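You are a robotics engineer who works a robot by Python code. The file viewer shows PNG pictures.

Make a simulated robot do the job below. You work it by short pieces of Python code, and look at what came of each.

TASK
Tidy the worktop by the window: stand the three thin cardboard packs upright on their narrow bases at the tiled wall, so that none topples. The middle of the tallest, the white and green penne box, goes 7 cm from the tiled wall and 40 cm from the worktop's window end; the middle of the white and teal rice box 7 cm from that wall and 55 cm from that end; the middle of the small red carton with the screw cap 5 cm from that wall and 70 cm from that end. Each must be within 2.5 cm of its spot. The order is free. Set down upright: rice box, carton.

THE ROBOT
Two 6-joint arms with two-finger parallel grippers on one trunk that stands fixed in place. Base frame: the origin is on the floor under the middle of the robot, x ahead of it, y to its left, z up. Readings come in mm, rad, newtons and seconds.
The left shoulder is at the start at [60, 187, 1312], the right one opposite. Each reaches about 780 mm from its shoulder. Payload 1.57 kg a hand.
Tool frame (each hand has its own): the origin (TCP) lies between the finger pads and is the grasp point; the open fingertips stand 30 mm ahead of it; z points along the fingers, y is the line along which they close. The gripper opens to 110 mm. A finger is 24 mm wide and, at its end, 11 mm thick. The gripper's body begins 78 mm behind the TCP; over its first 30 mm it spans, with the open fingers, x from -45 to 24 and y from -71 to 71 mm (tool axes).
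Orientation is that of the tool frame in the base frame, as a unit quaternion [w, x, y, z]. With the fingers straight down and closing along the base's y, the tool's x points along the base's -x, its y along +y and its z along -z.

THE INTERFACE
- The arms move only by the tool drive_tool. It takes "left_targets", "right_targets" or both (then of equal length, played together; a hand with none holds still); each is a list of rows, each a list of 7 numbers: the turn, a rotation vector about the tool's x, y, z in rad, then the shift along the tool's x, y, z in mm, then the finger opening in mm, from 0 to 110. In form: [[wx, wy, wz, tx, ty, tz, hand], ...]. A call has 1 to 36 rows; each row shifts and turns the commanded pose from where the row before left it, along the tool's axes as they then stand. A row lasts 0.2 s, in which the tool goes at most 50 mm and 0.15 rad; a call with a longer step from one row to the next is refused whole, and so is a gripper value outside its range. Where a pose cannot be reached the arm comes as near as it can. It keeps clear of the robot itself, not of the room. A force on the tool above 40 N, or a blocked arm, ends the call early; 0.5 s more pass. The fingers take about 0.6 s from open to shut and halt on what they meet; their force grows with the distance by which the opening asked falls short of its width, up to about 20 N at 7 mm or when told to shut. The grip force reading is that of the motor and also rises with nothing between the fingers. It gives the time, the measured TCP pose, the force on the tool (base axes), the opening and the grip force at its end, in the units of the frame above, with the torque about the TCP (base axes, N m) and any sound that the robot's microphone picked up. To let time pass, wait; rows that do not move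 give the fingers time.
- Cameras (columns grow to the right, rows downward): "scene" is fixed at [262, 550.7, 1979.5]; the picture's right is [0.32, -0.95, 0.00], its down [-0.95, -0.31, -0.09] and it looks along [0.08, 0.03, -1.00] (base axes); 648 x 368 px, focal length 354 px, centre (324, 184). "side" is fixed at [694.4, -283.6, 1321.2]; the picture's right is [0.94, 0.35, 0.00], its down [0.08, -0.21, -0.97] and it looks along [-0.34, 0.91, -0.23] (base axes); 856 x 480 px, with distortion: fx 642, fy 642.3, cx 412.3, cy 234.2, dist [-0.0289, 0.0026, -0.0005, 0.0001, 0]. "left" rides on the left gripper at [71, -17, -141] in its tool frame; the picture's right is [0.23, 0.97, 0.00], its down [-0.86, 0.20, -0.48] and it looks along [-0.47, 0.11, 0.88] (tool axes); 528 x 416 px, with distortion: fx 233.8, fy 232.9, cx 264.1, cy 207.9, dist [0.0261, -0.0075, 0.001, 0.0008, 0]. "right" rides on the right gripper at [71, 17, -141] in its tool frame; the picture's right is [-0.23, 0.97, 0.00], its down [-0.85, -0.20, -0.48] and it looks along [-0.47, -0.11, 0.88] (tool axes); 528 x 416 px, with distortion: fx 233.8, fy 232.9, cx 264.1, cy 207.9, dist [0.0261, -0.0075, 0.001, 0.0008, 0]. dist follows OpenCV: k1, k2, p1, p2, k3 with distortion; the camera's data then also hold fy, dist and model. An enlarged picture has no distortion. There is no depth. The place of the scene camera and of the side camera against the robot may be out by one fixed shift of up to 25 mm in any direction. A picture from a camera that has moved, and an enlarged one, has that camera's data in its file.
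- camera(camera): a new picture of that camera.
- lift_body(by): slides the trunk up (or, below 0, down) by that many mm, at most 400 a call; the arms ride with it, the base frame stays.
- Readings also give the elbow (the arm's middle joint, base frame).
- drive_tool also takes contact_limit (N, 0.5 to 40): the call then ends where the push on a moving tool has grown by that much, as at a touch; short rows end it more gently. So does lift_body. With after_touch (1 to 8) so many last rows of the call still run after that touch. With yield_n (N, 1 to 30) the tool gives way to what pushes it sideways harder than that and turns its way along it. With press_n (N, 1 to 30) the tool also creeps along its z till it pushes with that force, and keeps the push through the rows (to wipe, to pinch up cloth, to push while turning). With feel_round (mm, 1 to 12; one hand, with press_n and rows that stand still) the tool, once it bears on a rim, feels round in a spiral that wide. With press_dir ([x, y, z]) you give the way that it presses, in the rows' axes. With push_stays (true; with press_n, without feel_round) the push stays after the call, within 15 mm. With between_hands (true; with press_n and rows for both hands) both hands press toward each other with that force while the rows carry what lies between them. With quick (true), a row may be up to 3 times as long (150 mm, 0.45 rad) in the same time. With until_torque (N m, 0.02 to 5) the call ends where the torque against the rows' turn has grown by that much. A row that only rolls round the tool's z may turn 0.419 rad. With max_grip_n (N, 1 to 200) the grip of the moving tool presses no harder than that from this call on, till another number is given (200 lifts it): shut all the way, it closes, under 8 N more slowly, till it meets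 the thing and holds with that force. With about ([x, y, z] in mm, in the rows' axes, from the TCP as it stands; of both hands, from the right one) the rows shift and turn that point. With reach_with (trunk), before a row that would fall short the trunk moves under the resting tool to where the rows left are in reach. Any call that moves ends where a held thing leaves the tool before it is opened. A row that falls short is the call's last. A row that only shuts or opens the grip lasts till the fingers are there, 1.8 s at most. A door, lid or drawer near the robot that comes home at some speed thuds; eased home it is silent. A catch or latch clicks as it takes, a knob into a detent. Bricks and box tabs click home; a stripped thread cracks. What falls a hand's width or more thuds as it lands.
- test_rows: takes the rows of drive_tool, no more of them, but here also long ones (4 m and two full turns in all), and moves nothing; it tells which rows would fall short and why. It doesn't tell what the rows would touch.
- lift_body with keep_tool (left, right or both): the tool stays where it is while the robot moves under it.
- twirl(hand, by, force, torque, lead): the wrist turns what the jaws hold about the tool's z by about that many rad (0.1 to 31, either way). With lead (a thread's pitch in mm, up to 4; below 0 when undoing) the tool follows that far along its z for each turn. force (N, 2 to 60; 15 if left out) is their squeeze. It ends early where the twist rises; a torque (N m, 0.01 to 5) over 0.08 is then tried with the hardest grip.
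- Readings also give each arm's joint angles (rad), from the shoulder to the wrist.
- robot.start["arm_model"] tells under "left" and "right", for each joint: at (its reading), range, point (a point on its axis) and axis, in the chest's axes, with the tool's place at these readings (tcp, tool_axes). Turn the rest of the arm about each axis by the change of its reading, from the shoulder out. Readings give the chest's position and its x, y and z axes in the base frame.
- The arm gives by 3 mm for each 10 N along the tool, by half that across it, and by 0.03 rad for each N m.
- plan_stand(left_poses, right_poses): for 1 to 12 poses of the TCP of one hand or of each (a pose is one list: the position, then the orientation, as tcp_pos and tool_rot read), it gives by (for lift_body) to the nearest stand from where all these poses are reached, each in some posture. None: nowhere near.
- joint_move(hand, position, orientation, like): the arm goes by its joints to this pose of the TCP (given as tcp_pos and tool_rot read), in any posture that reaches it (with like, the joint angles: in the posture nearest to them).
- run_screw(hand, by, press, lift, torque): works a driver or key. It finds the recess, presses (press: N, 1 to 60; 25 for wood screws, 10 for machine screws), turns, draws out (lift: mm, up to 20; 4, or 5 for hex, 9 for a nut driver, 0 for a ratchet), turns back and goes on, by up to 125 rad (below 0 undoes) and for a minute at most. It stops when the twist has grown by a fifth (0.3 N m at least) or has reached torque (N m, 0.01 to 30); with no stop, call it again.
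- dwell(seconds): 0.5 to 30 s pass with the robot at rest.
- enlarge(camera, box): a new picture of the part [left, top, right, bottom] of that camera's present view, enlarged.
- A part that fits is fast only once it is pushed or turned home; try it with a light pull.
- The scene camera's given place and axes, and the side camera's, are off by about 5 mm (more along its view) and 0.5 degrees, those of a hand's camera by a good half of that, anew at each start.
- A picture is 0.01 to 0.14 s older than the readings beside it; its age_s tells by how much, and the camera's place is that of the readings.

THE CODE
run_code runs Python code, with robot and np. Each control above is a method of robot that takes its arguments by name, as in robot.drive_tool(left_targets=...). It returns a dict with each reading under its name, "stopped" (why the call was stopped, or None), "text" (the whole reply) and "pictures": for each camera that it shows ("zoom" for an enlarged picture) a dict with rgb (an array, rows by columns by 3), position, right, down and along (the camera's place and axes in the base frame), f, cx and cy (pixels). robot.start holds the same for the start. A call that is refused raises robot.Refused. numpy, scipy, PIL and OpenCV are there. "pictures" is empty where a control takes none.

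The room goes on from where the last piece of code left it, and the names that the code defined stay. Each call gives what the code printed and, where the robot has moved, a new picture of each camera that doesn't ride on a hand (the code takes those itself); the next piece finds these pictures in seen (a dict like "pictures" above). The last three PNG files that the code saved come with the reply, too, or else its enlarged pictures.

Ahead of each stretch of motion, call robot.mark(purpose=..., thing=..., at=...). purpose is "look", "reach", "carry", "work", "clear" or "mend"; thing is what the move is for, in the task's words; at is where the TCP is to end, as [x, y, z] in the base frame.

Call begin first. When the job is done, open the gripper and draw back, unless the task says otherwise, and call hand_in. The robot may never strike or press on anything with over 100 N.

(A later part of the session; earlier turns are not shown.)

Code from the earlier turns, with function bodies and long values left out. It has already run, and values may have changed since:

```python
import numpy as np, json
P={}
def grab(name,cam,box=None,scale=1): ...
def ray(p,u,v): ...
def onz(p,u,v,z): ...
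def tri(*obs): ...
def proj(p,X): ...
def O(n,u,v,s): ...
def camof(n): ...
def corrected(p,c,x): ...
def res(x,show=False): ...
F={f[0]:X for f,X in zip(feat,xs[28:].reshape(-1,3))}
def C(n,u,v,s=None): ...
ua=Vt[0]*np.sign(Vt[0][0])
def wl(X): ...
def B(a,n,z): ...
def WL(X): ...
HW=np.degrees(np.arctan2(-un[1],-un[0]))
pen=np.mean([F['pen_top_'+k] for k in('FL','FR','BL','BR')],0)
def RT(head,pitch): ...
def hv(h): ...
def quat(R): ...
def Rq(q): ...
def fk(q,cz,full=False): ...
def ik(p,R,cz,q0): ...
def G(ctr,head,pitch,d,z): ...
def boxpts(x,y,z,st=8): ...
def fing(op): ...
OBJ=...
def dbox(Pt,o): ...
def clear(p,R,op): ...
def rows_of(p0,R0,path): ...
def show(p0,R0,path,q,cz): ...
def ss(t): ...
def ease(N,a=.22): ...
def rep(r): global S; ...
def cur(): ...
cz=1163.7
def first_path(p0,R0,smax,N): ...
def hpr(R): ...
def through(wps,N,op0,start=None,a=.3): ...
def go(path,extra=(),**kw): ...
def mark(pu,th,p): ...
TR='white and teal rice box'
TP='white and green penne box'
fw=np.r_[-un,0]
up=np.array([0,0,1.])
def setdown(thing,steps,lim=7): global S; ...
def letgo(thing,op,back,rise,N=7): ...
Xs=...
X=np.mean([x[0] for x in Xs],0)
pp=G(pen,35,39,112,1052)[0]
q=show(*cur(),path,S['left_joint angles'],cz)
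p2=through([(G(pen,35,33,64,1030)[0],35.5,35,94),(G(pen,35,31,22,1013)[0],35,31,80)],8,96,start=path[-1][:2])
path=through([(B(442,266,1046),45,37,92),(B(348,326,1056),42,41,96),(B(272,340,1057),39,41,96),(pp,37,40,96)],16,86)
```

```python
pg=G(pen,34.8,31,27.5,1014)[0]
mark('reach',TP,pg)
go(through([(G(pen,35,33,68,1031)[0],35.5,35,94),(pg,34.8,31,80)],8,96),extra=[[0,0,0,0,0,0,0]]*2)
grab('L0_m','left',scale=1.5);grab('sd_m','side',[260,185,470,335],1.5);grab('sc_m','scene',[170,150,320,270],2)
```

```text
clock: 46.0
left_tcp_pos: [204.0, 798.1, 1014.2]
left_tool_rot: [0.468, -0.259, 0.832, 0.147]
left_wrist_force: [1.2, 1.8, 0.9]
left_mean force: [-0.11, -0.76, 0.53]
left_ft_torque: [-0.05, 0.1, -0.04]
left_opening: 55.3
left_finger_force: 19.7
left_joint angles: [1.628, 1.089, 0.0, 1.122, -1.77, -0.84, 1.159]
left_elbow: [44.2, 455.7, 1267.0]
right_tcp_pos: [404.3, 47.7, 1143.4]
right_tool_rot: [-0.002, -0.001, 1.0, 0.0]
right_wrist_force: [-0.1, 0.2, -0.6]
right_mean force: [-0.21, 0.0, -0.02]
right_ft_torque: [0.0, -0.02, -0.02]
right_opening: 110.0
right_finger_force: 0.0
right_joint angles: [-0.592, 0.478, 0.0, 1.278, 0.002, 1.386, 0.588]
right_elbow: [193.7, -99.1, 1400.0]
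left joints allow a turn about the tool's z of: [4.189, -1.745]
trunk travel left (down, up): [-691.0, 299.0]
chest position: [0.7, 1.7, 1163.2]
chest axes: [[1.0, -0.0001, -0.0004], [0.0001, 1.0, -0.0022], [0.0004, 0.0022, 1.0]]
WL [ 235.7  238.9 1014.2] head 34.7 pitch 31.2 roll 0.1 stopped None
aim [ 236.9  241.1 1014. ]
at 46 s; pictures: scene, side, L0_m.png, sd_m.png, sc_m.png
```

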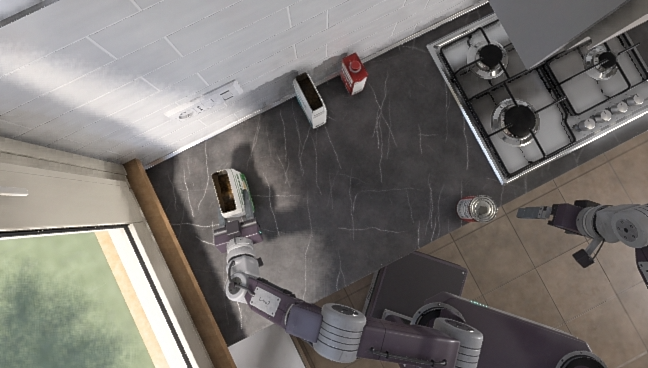

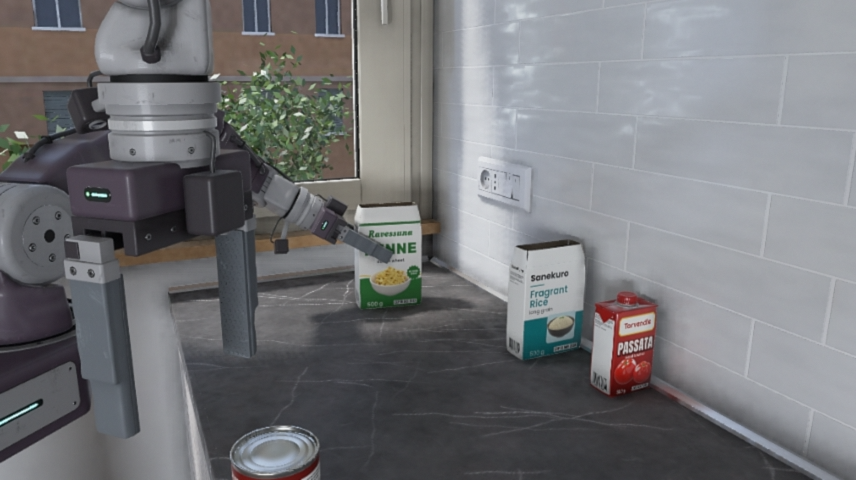

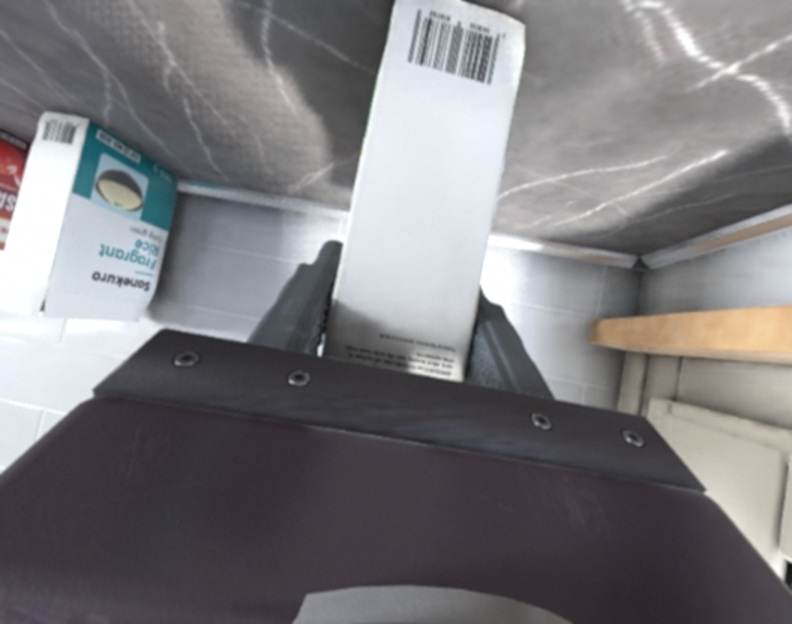

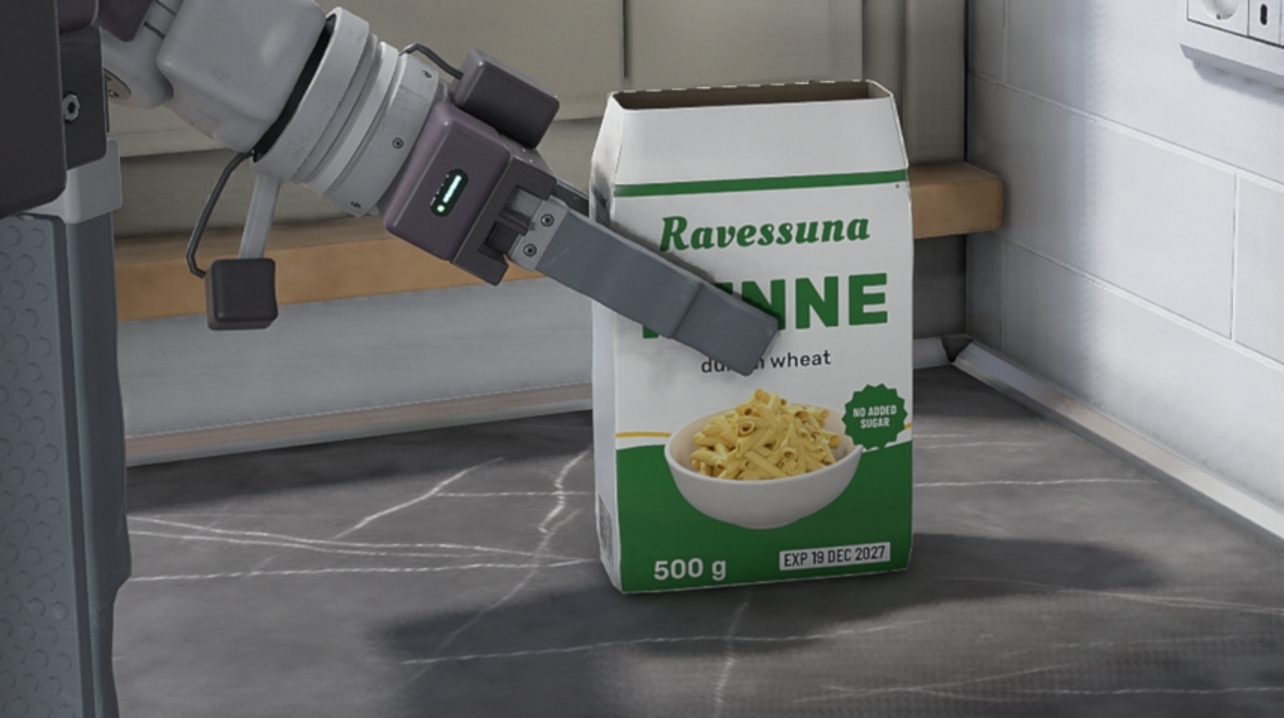

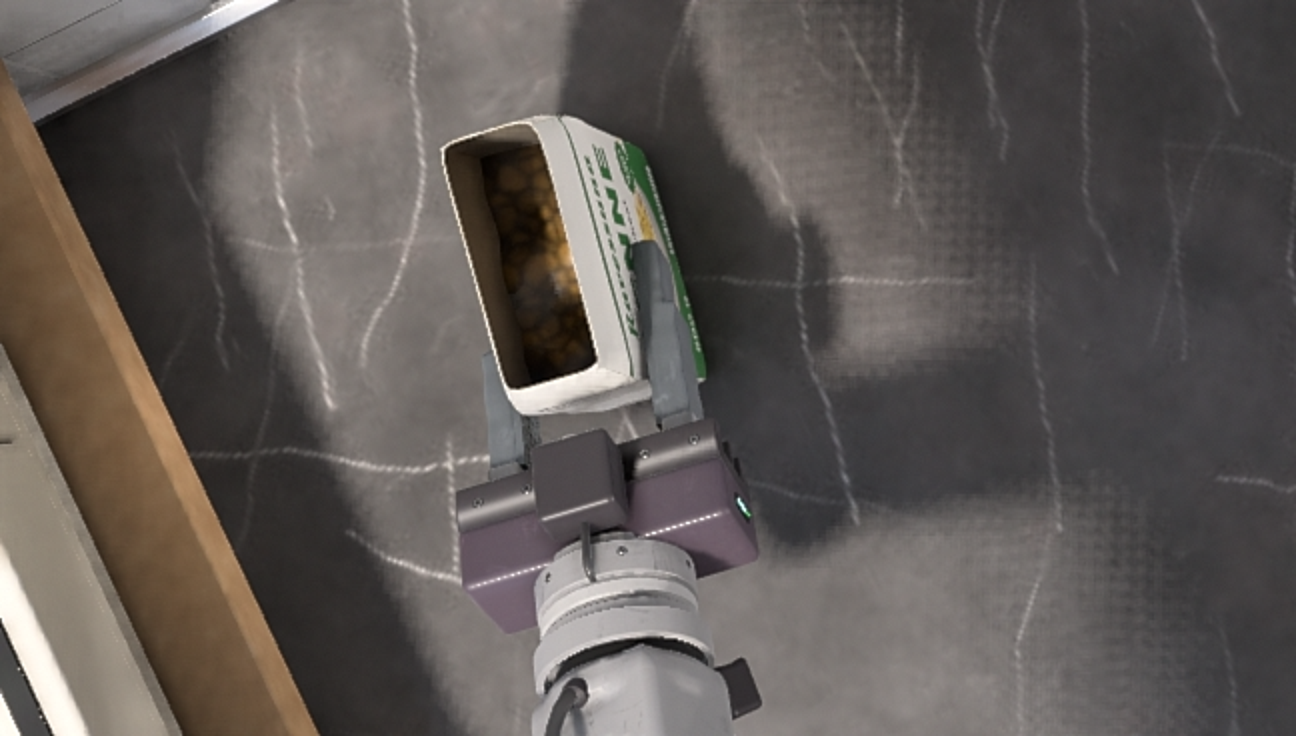

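```python
pgr,Rgr=cur();zg=pgr[2];h0,pit,ro=hpr(Rgr);a0,n0,_=WL(pgr);dP=(pen[:2]-pgr[:2])@hv(h0)[:2];print(dP)
OBJ.pop('pen');put=B(400,75+dP,zg)
path=through([(B(a0+4,n0-1,zg+17),h0,pit,0),(B(335,195,zg+27),42,pit,0),(B(390,140,zg+20),HW,pit,0),(B(399.5,75+dP+13,zg+11),HW,pit,0)],18,0)
show(*cur(),path,S['left_joint angles'],cz)
mark('carry',TP,put);go(path)
grab('L0_n','left',scale=1.5);grab('sd_n','side',[380,170,630,345],1.5);grab('sc_n','scene',[190,70,340,165],2)
```

```text
25.56178887812857
[ 236.  239. 1016.] 0.000 2 op0 [ 1.62  1.1   1.1  -1.78 -0.84  1.18] e0 {'top': 90, 'wall': 205, 'win': 103}
[ 237.  239. 1022.] 0.001 6 op0 [ 1.62  1.09  1.11 -1.79 -0.84  1.19] e0 {'top': 97, 'wall': 204, 'win': 104}
[ 239.  238. 1030.] 0.001 8 op0 [ 1.62  1.06  1.12 -1.79 -0.84  1.2 ] e0 {'top': 105, 'wall': 204, 'win': 106}
[ 244.  237. 1033.] 0.002 6 op0 [ 1.61  1.05  1.15 -1.78 -0.83  1.2 ] e0 {'top': 107, 'wall': 202, 'win': 111}
[ 255.  234. 1036.] 0.011 11 op0 [ 1.59  1.01  1.21 -1.74 -0.79  1.16] e0 {'top': 110, 'wall': 199, 'win': 123}
[ 272.  228. 1038.] 0.023 18 op0 [ 1.54  0.96  1.3  -1.66 -0.74  1.11] e0 {'top': 112, 'wall': 194, 'win': 143}
[ 292.  221. 1040.] 0.028 21 op0 [ 1.49  0.92  1.39 -1.56 -0.68  1.05] e0 {'top': 114, 'wall': 187, 'win': 165}
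[ 312.  211. 1041.] 0.029 22 op0 [ 1.44  0.89  1.45 -1.45 -0.62  0.99] e0 {'top': 115, 'wall': 178, 'win': 188}
[ 329.  200. 1041.] 0.025 20 op0 [ 1.38  0.88  1.48 -1.36 -0.56  0.95] e0 {'top': 115, 'wall': 167, 'win': 208}
[ 342.  188. 1041.] 0.018 18 op0 [ 1.34  0.88  1.47 -1.3  -0.52  0.93] e0 {'top': 115, 'wall': 155, 'win': 223}
[ 355.  175. 1040.] 0.019 19 op0 [ 1.29  0.89  1.45 -1.25 -0.47  0.92] e0 {'top': 114, 'wall': 143, 'win': 239}
[ 368.  162. 1038.] 0.017 19 op0 [ 1.24  0.91  1.43 -1.19 -0.42  0.9 ] e0 {'top': 113, 'wall': 130, 'win': 254}
[ 381.  149. 1036.] 0.011 18 op0 [ 1.2   0.93  1.39 -1.15 -0.38  0.9 ] e0 {'top': 110, 'wall': 117, 'win': 268}
[ 391.  139. 1034.] 0.003 15 op0 [ 1.17  0.95  1.35 -1.14 -0.35  0.91] e0 {'top': 108, 'wall': 107, 'win': 278}
[ 396.  128. 1031.] 0.000 12 op0 [ 1.15  0.98  1.29 -1.18 -0.33  0.96] e0 {'top': 105, 'wall': 97, 'win': 283}
[ 398.  120. 1028.] 0.000 9 op0 [ 1.14  1.01  1.24 -1.23 -0.32  1.02] e0 {'top': 102, 'wall': 88, 'win': 285}
[ 399.  115. 1026.] 0.000 5 op0 [ 1.14  1.03  1.21 -1.26 -0.31  1.06] e0 {'top': 100, 'wall': 83, 'win': 286}
[ 399.  114. 1025.] 0.000 2 op0 [ 1.13  1.04  1.19 -1.27 -0.3   1.08] e0 {'rice': (110, 68), 'top': 99, 'wall': 82, 'win': 286}
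clock: 50.7
left_tcp_pos: [407.7, 772.3, 1024.6]
left_tool_rot: [0.453, -0.336, 0.804, 0.19]
left_wrist_force: [0.1, 0.0, -4.5]
left_ft_torque: [-0.13, 0.16, 0.02]
left_opening: 55.2
left_finger_force: 20.3
left_joint angles: [1.138, 1.018, 0.0, 1.227, -1.237, -0.311, 1.037]
left_elbow: [170.9, 422.5, 1285.2]
right_tcp_pos: [404.6, 46.7, 1143.6]
right_tool_rot: [-0.002, -0.001, 1.0, -0.001]
right_wrist_force: [0.2, 0.7, 0.8]
right_ft_torque: [-0.07, -0.01, 0.0]
right_opening: 110.0
right_finger_force: 0.0
right_joint angles: [-0.592, 0.476, 0.0, 1.281, 0.002, 1.384, 0.588]
right_elbow: [193.1, -97.2, 1402.2]
left joints allow a turn about the tool's z of: [4.014, -1.92]
trunk travel left (down, up): [-691.0, 299.0]
chest position: [0.7, 3.1, 1162.8]
chest axes: [[1.0, 0.0, -0.0015], [0.0, 1.0, -0.003], [0.0015, 0.003, 1.0]]
WL [ 398.8  114.3 1024.6] head 45.4 pitch 31.2 roll 0.1 stopped None
aim [ 399.5  113.6 1025.2]
at 51 s; pictures: scene, side, L0_n.png, sd_n.png, sc_n.png
```

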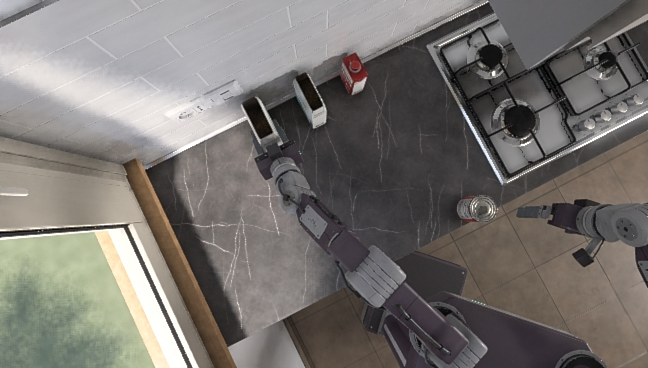

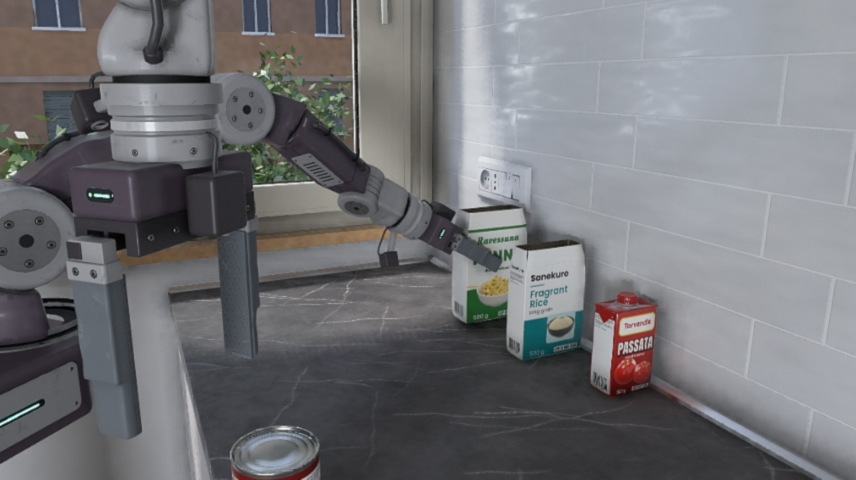

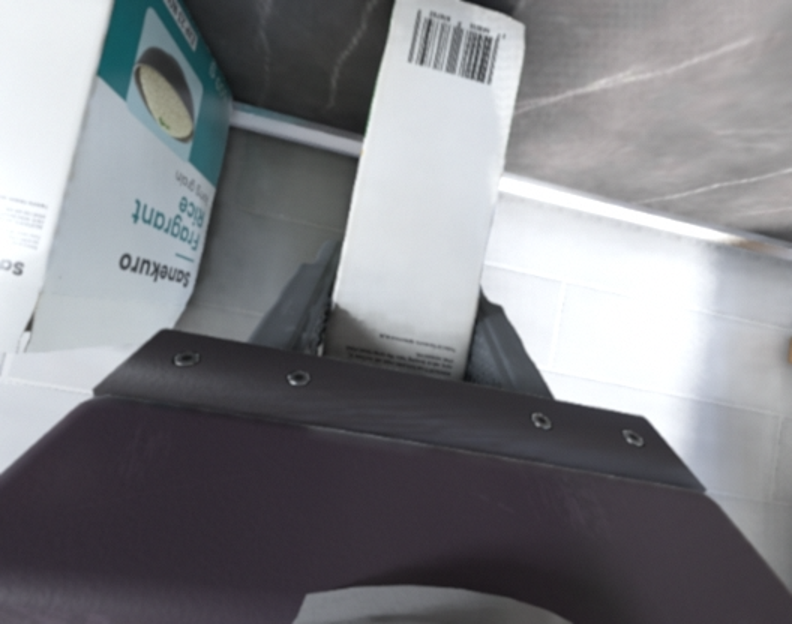

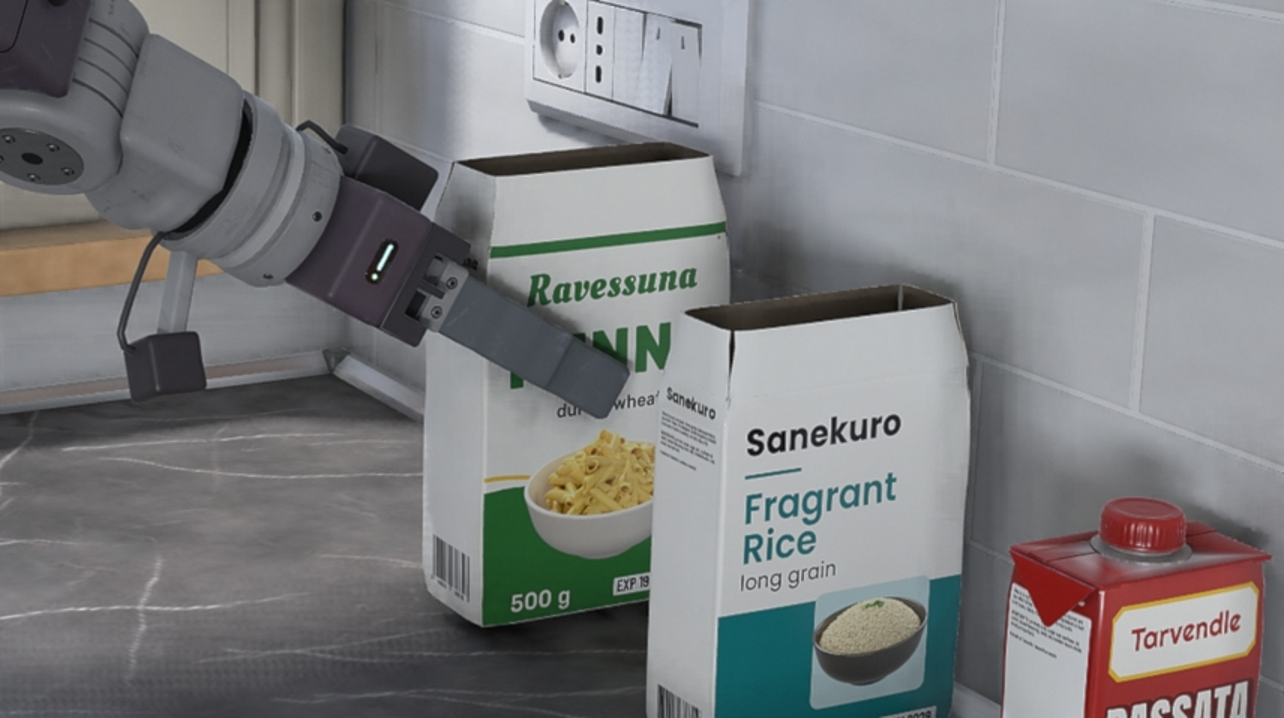

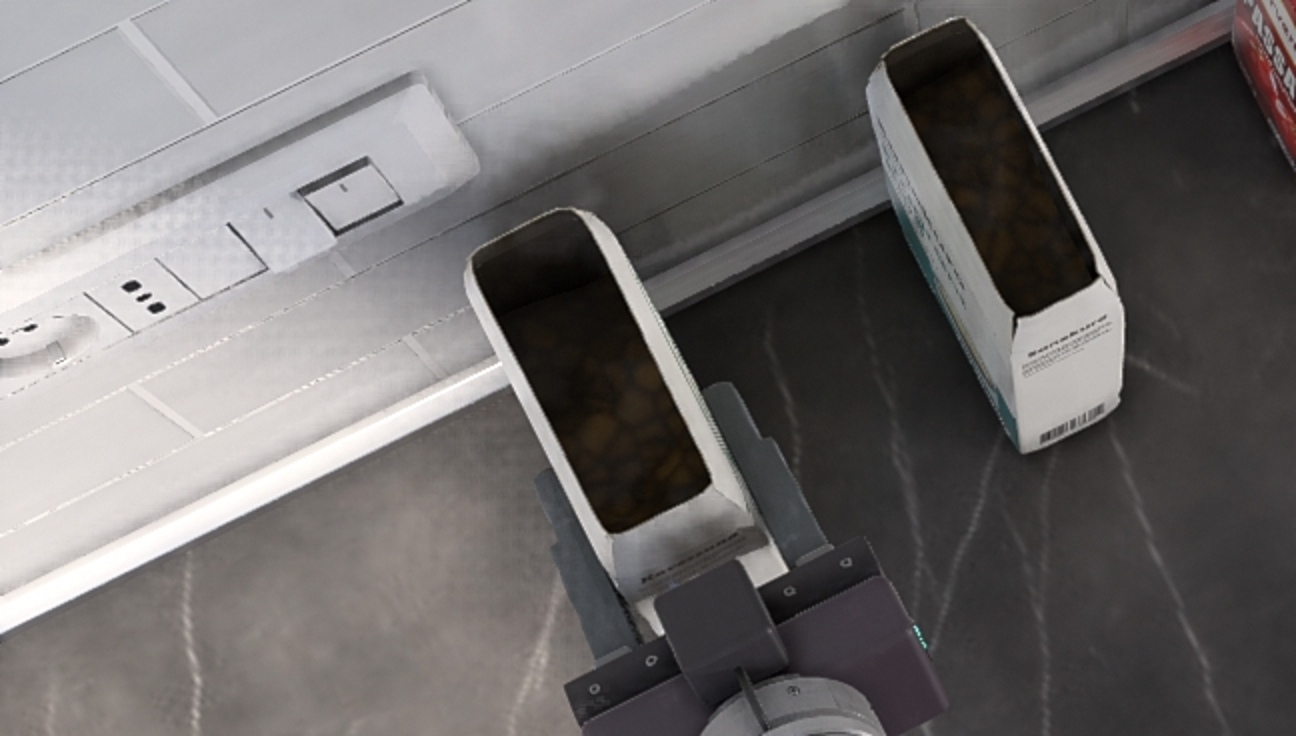

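```python
Xs=[tri(C('sc_n',*a),C('sd_n',*b)) for a,b in[((712,486),(495,177)),((577,209),(711,155)),((611,535),(454,163)),((468,259),(666,141))]]
w=WL(np.mean([x[0] for x in Xs],0));print('penne',w.round(1),[WL(x[0]).round() for x in Xs])
df=min(13,w[1]-76.5);da=np.clip(401-w[0],-4,4);p,R=cur();A=np.r_[ua,0]
path=[(p+(fw*df+A*da)*s-up*dz,R,0) for s,dz in[(.2,.7),(.5,2),(.8,4),(.96,6.5),(1,9),(1,10.6),(1,11.8),(1,12.6)]]
mark('carry',TP,put);r=go(path,contact_limit=7)
if abs(cur()[0][2]-zg)<1.5:
    letgo(TP,96,135,45,N=9)
    grab('sd_o','side',[400,170,680,410],1.5);grab('sc_o','scene',[215,40,385,150],2)
```

```text
penne [ 399.2   86.2 1102.3] [array([ 417.,  138., 1102.]), array([ 419.,   36., 1103.]), array([ 381.,  137., 1101.]), array([ 380.,   34., 1102.])]
clock: 52.6
left_tcp_pos: [415.8, 778.5, 1014.3]
left_tool_rot: [0.453, -0.335, 0.804, 0.189]
left_wrist_force: [0.0, 0.0, -2.6]
left_ft_torque: [-0.14, 0.1, -0.01]
left_opening: 55.2
left_finger_force: 20.0
left_joint angles: [1.129, 1.077, 0.0, 1.15, -1.283, -0.3, 1.089]
left_elbow: [173.0, 429.9, 1266.7]
right_tcp_pos: [404.6, 46.5, 1143.7]
right_tool_rot: [-0.002, -0.001, 1.0, -0.001]
right_wrist_force: [0.2, -0.1, 0.1]
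right_ft_torque: [0.0, 0.0, 0.02]
right_opening: 110.0
right_finger_force: 0.0
right_joint angles: [-0.592, 0.476, 0.0, 1.281, 0.002, 1.384, 0.588]
right_elbow: [193.1, -97.2, 1402.2]
left joints allow a turn about the tool's z of: [4.014, -1.92]
trunk travel left (down, up): [-691.0, 299.0]
chest position: [0.6, 2.8, 1162.8]
chest axes: [[1.0, 0.0, -0.0014], [0.0, 1.0, -0.0028], [0.0014, 0.0028, 1.0]]
WL [ 400.3  104.2 1014.3] head 45.3 pitch 31.2 roll 0.0 stopped None
aim [ 400.6  104.6 1012. ]
clock: 56.2
left_tcp_pos: [320.4, 680.1, 1058.6]
left_tool_rot: [0.455, -0.336, 0.803, 0.188]
left_wrist_force: [0.1, -0.4, -0.4]
left_ft_torque: [0.0, 0.0, 0.02]
left_opening: 96.0
left_finger_force: 0.0
left_joint angles: [1.248, 0.623, 0.0, 1.932, -0.813, -0.55, 0.49]
left_elbow: [121.2, 373.0, 1375.1]
right_tcp_pos: [405.6, 45.4, 1143.8]
right_tool_rot: [-0.002, -0.001, 1.0, 0.0]
right_wrist_force: [0.4, 0.0, 1.0]
right_ft_torque: [0.04, 0.02, -0.01]
right_opening: 110.0
right_finger_force: 0.0
right_joint angles: [-0.593, 0.478, 0.0, 1.278, 0.002, 1.386, 0.59]
right_elbow: [195.1, -96.7, 1403.1]
left joints allow a turn about the tool's z of: [3.491, -2.443]
trunk travel left (down, up): [-691.0, 299.0]
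chest position: [1.7, 2.3, 1161.6]
chest axes: [[1.0, 0.0, -0.0006], [0.0, 1.0, -0.0019], [0.0006, 0.0019, 1.0]]
WL [ 401.4  241.2 1058.6] head 45.2 pitch 31.0 roll -0.2 stopped None
aim [ 399.9  239.2 1059.3]
at 56 s; pictures: scene, side, sd_o.png, sc_o.png
```

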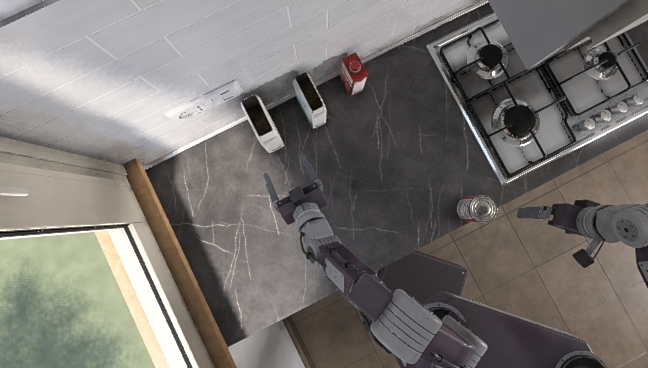

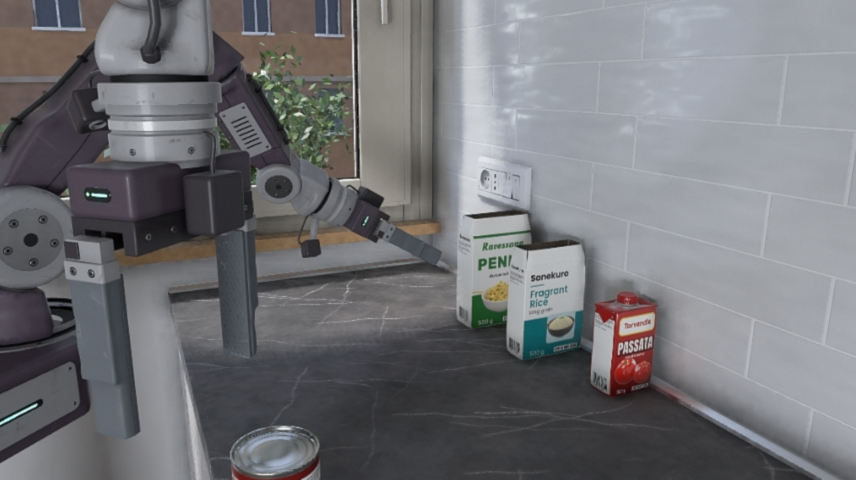

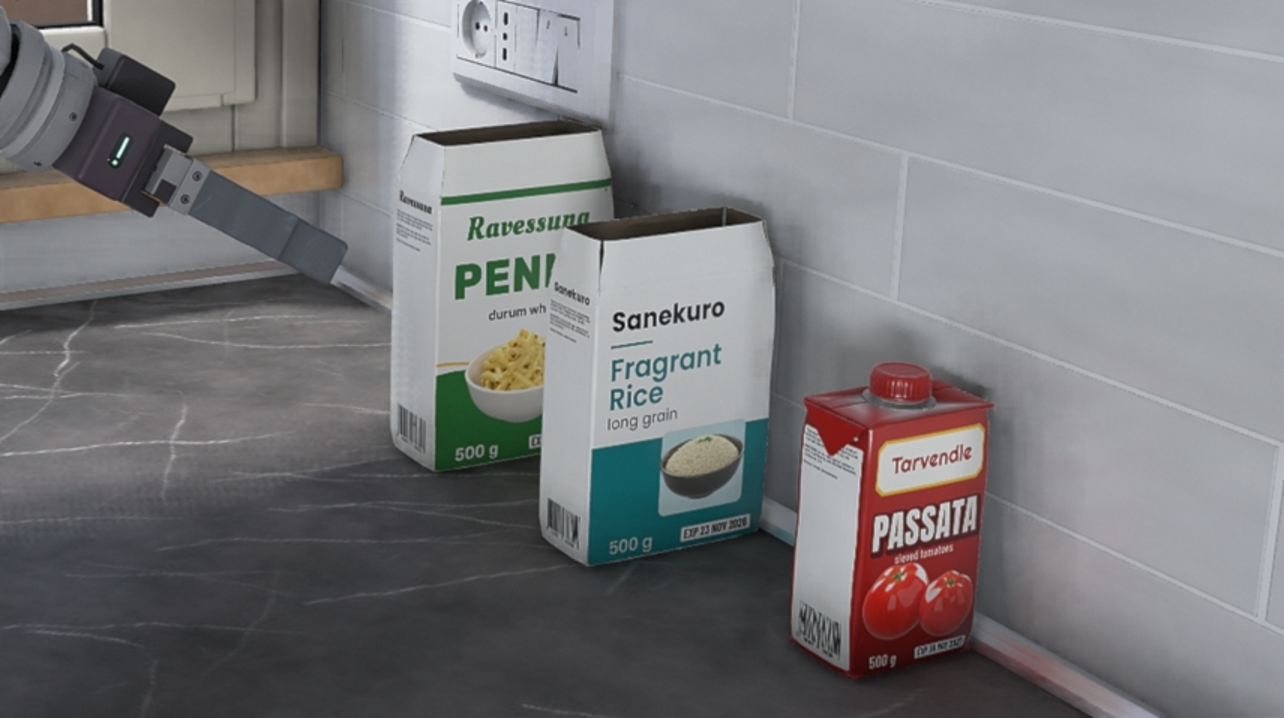

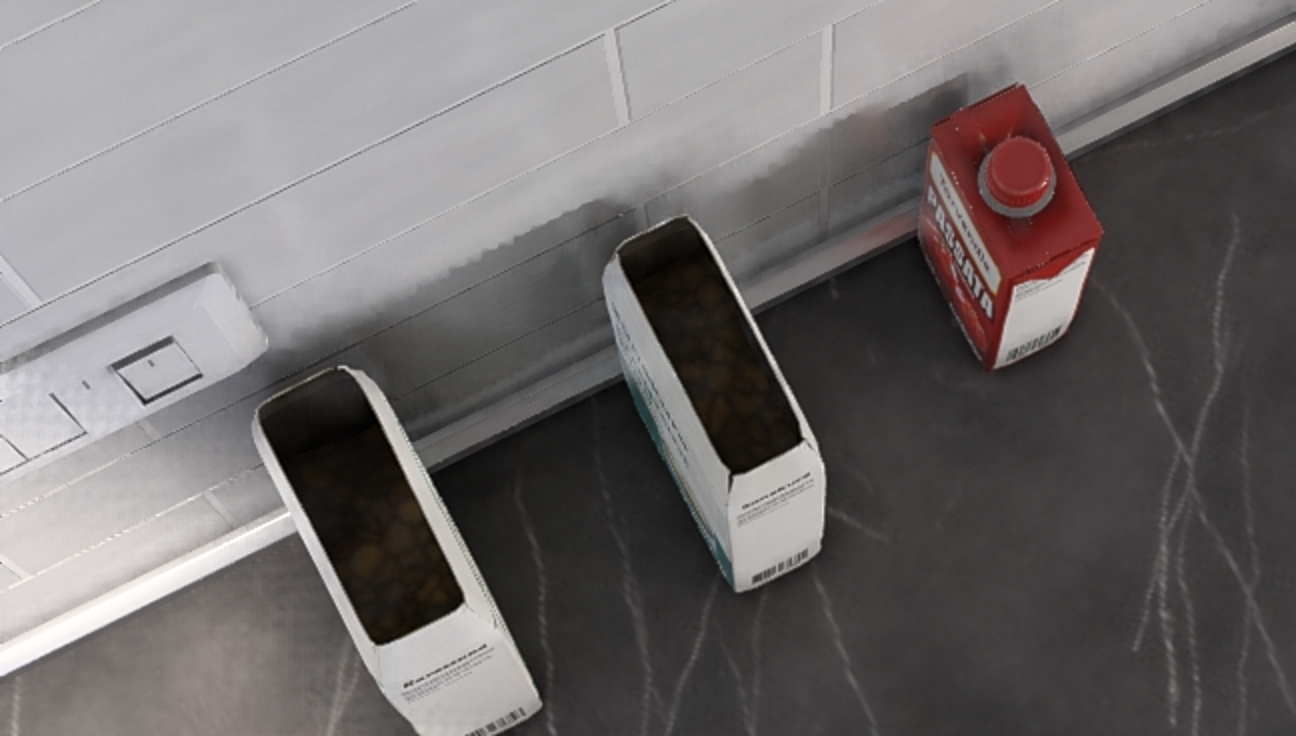

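```python
for nm,obs in{'penne':[((464,603),(444,146)),((345,367),(601,129)),((378,646),(414,135)),((257,411),(566,120))],
'rice':[((805,441),(603,240)),((685,215),(763,220)),((732,476),(567,228)),((617,250),(725,208))],
'carton':[((1020,163),(901,371))]}.items():
    Xs=[WL(tri(C('sc_o',*a),C('sd_o',*b))[0]) for a,b in obs];print(nm,np.mean(Xs,0).round(1),[round(x[2]) for x in Xs])
```

```text
penne [ 399.8   76.6 1091.8] [1092, 1093, 1091, 1091]
rice [ 549.1   73.4 1071.4] [1072, 1072, 1071, 1071]
carton [ 700.7   51.6 1035.9] [1036]
at 56 s; pictures: none, as the robot has not moved
```

Request:
hand_in()

```text
Handed in.
```

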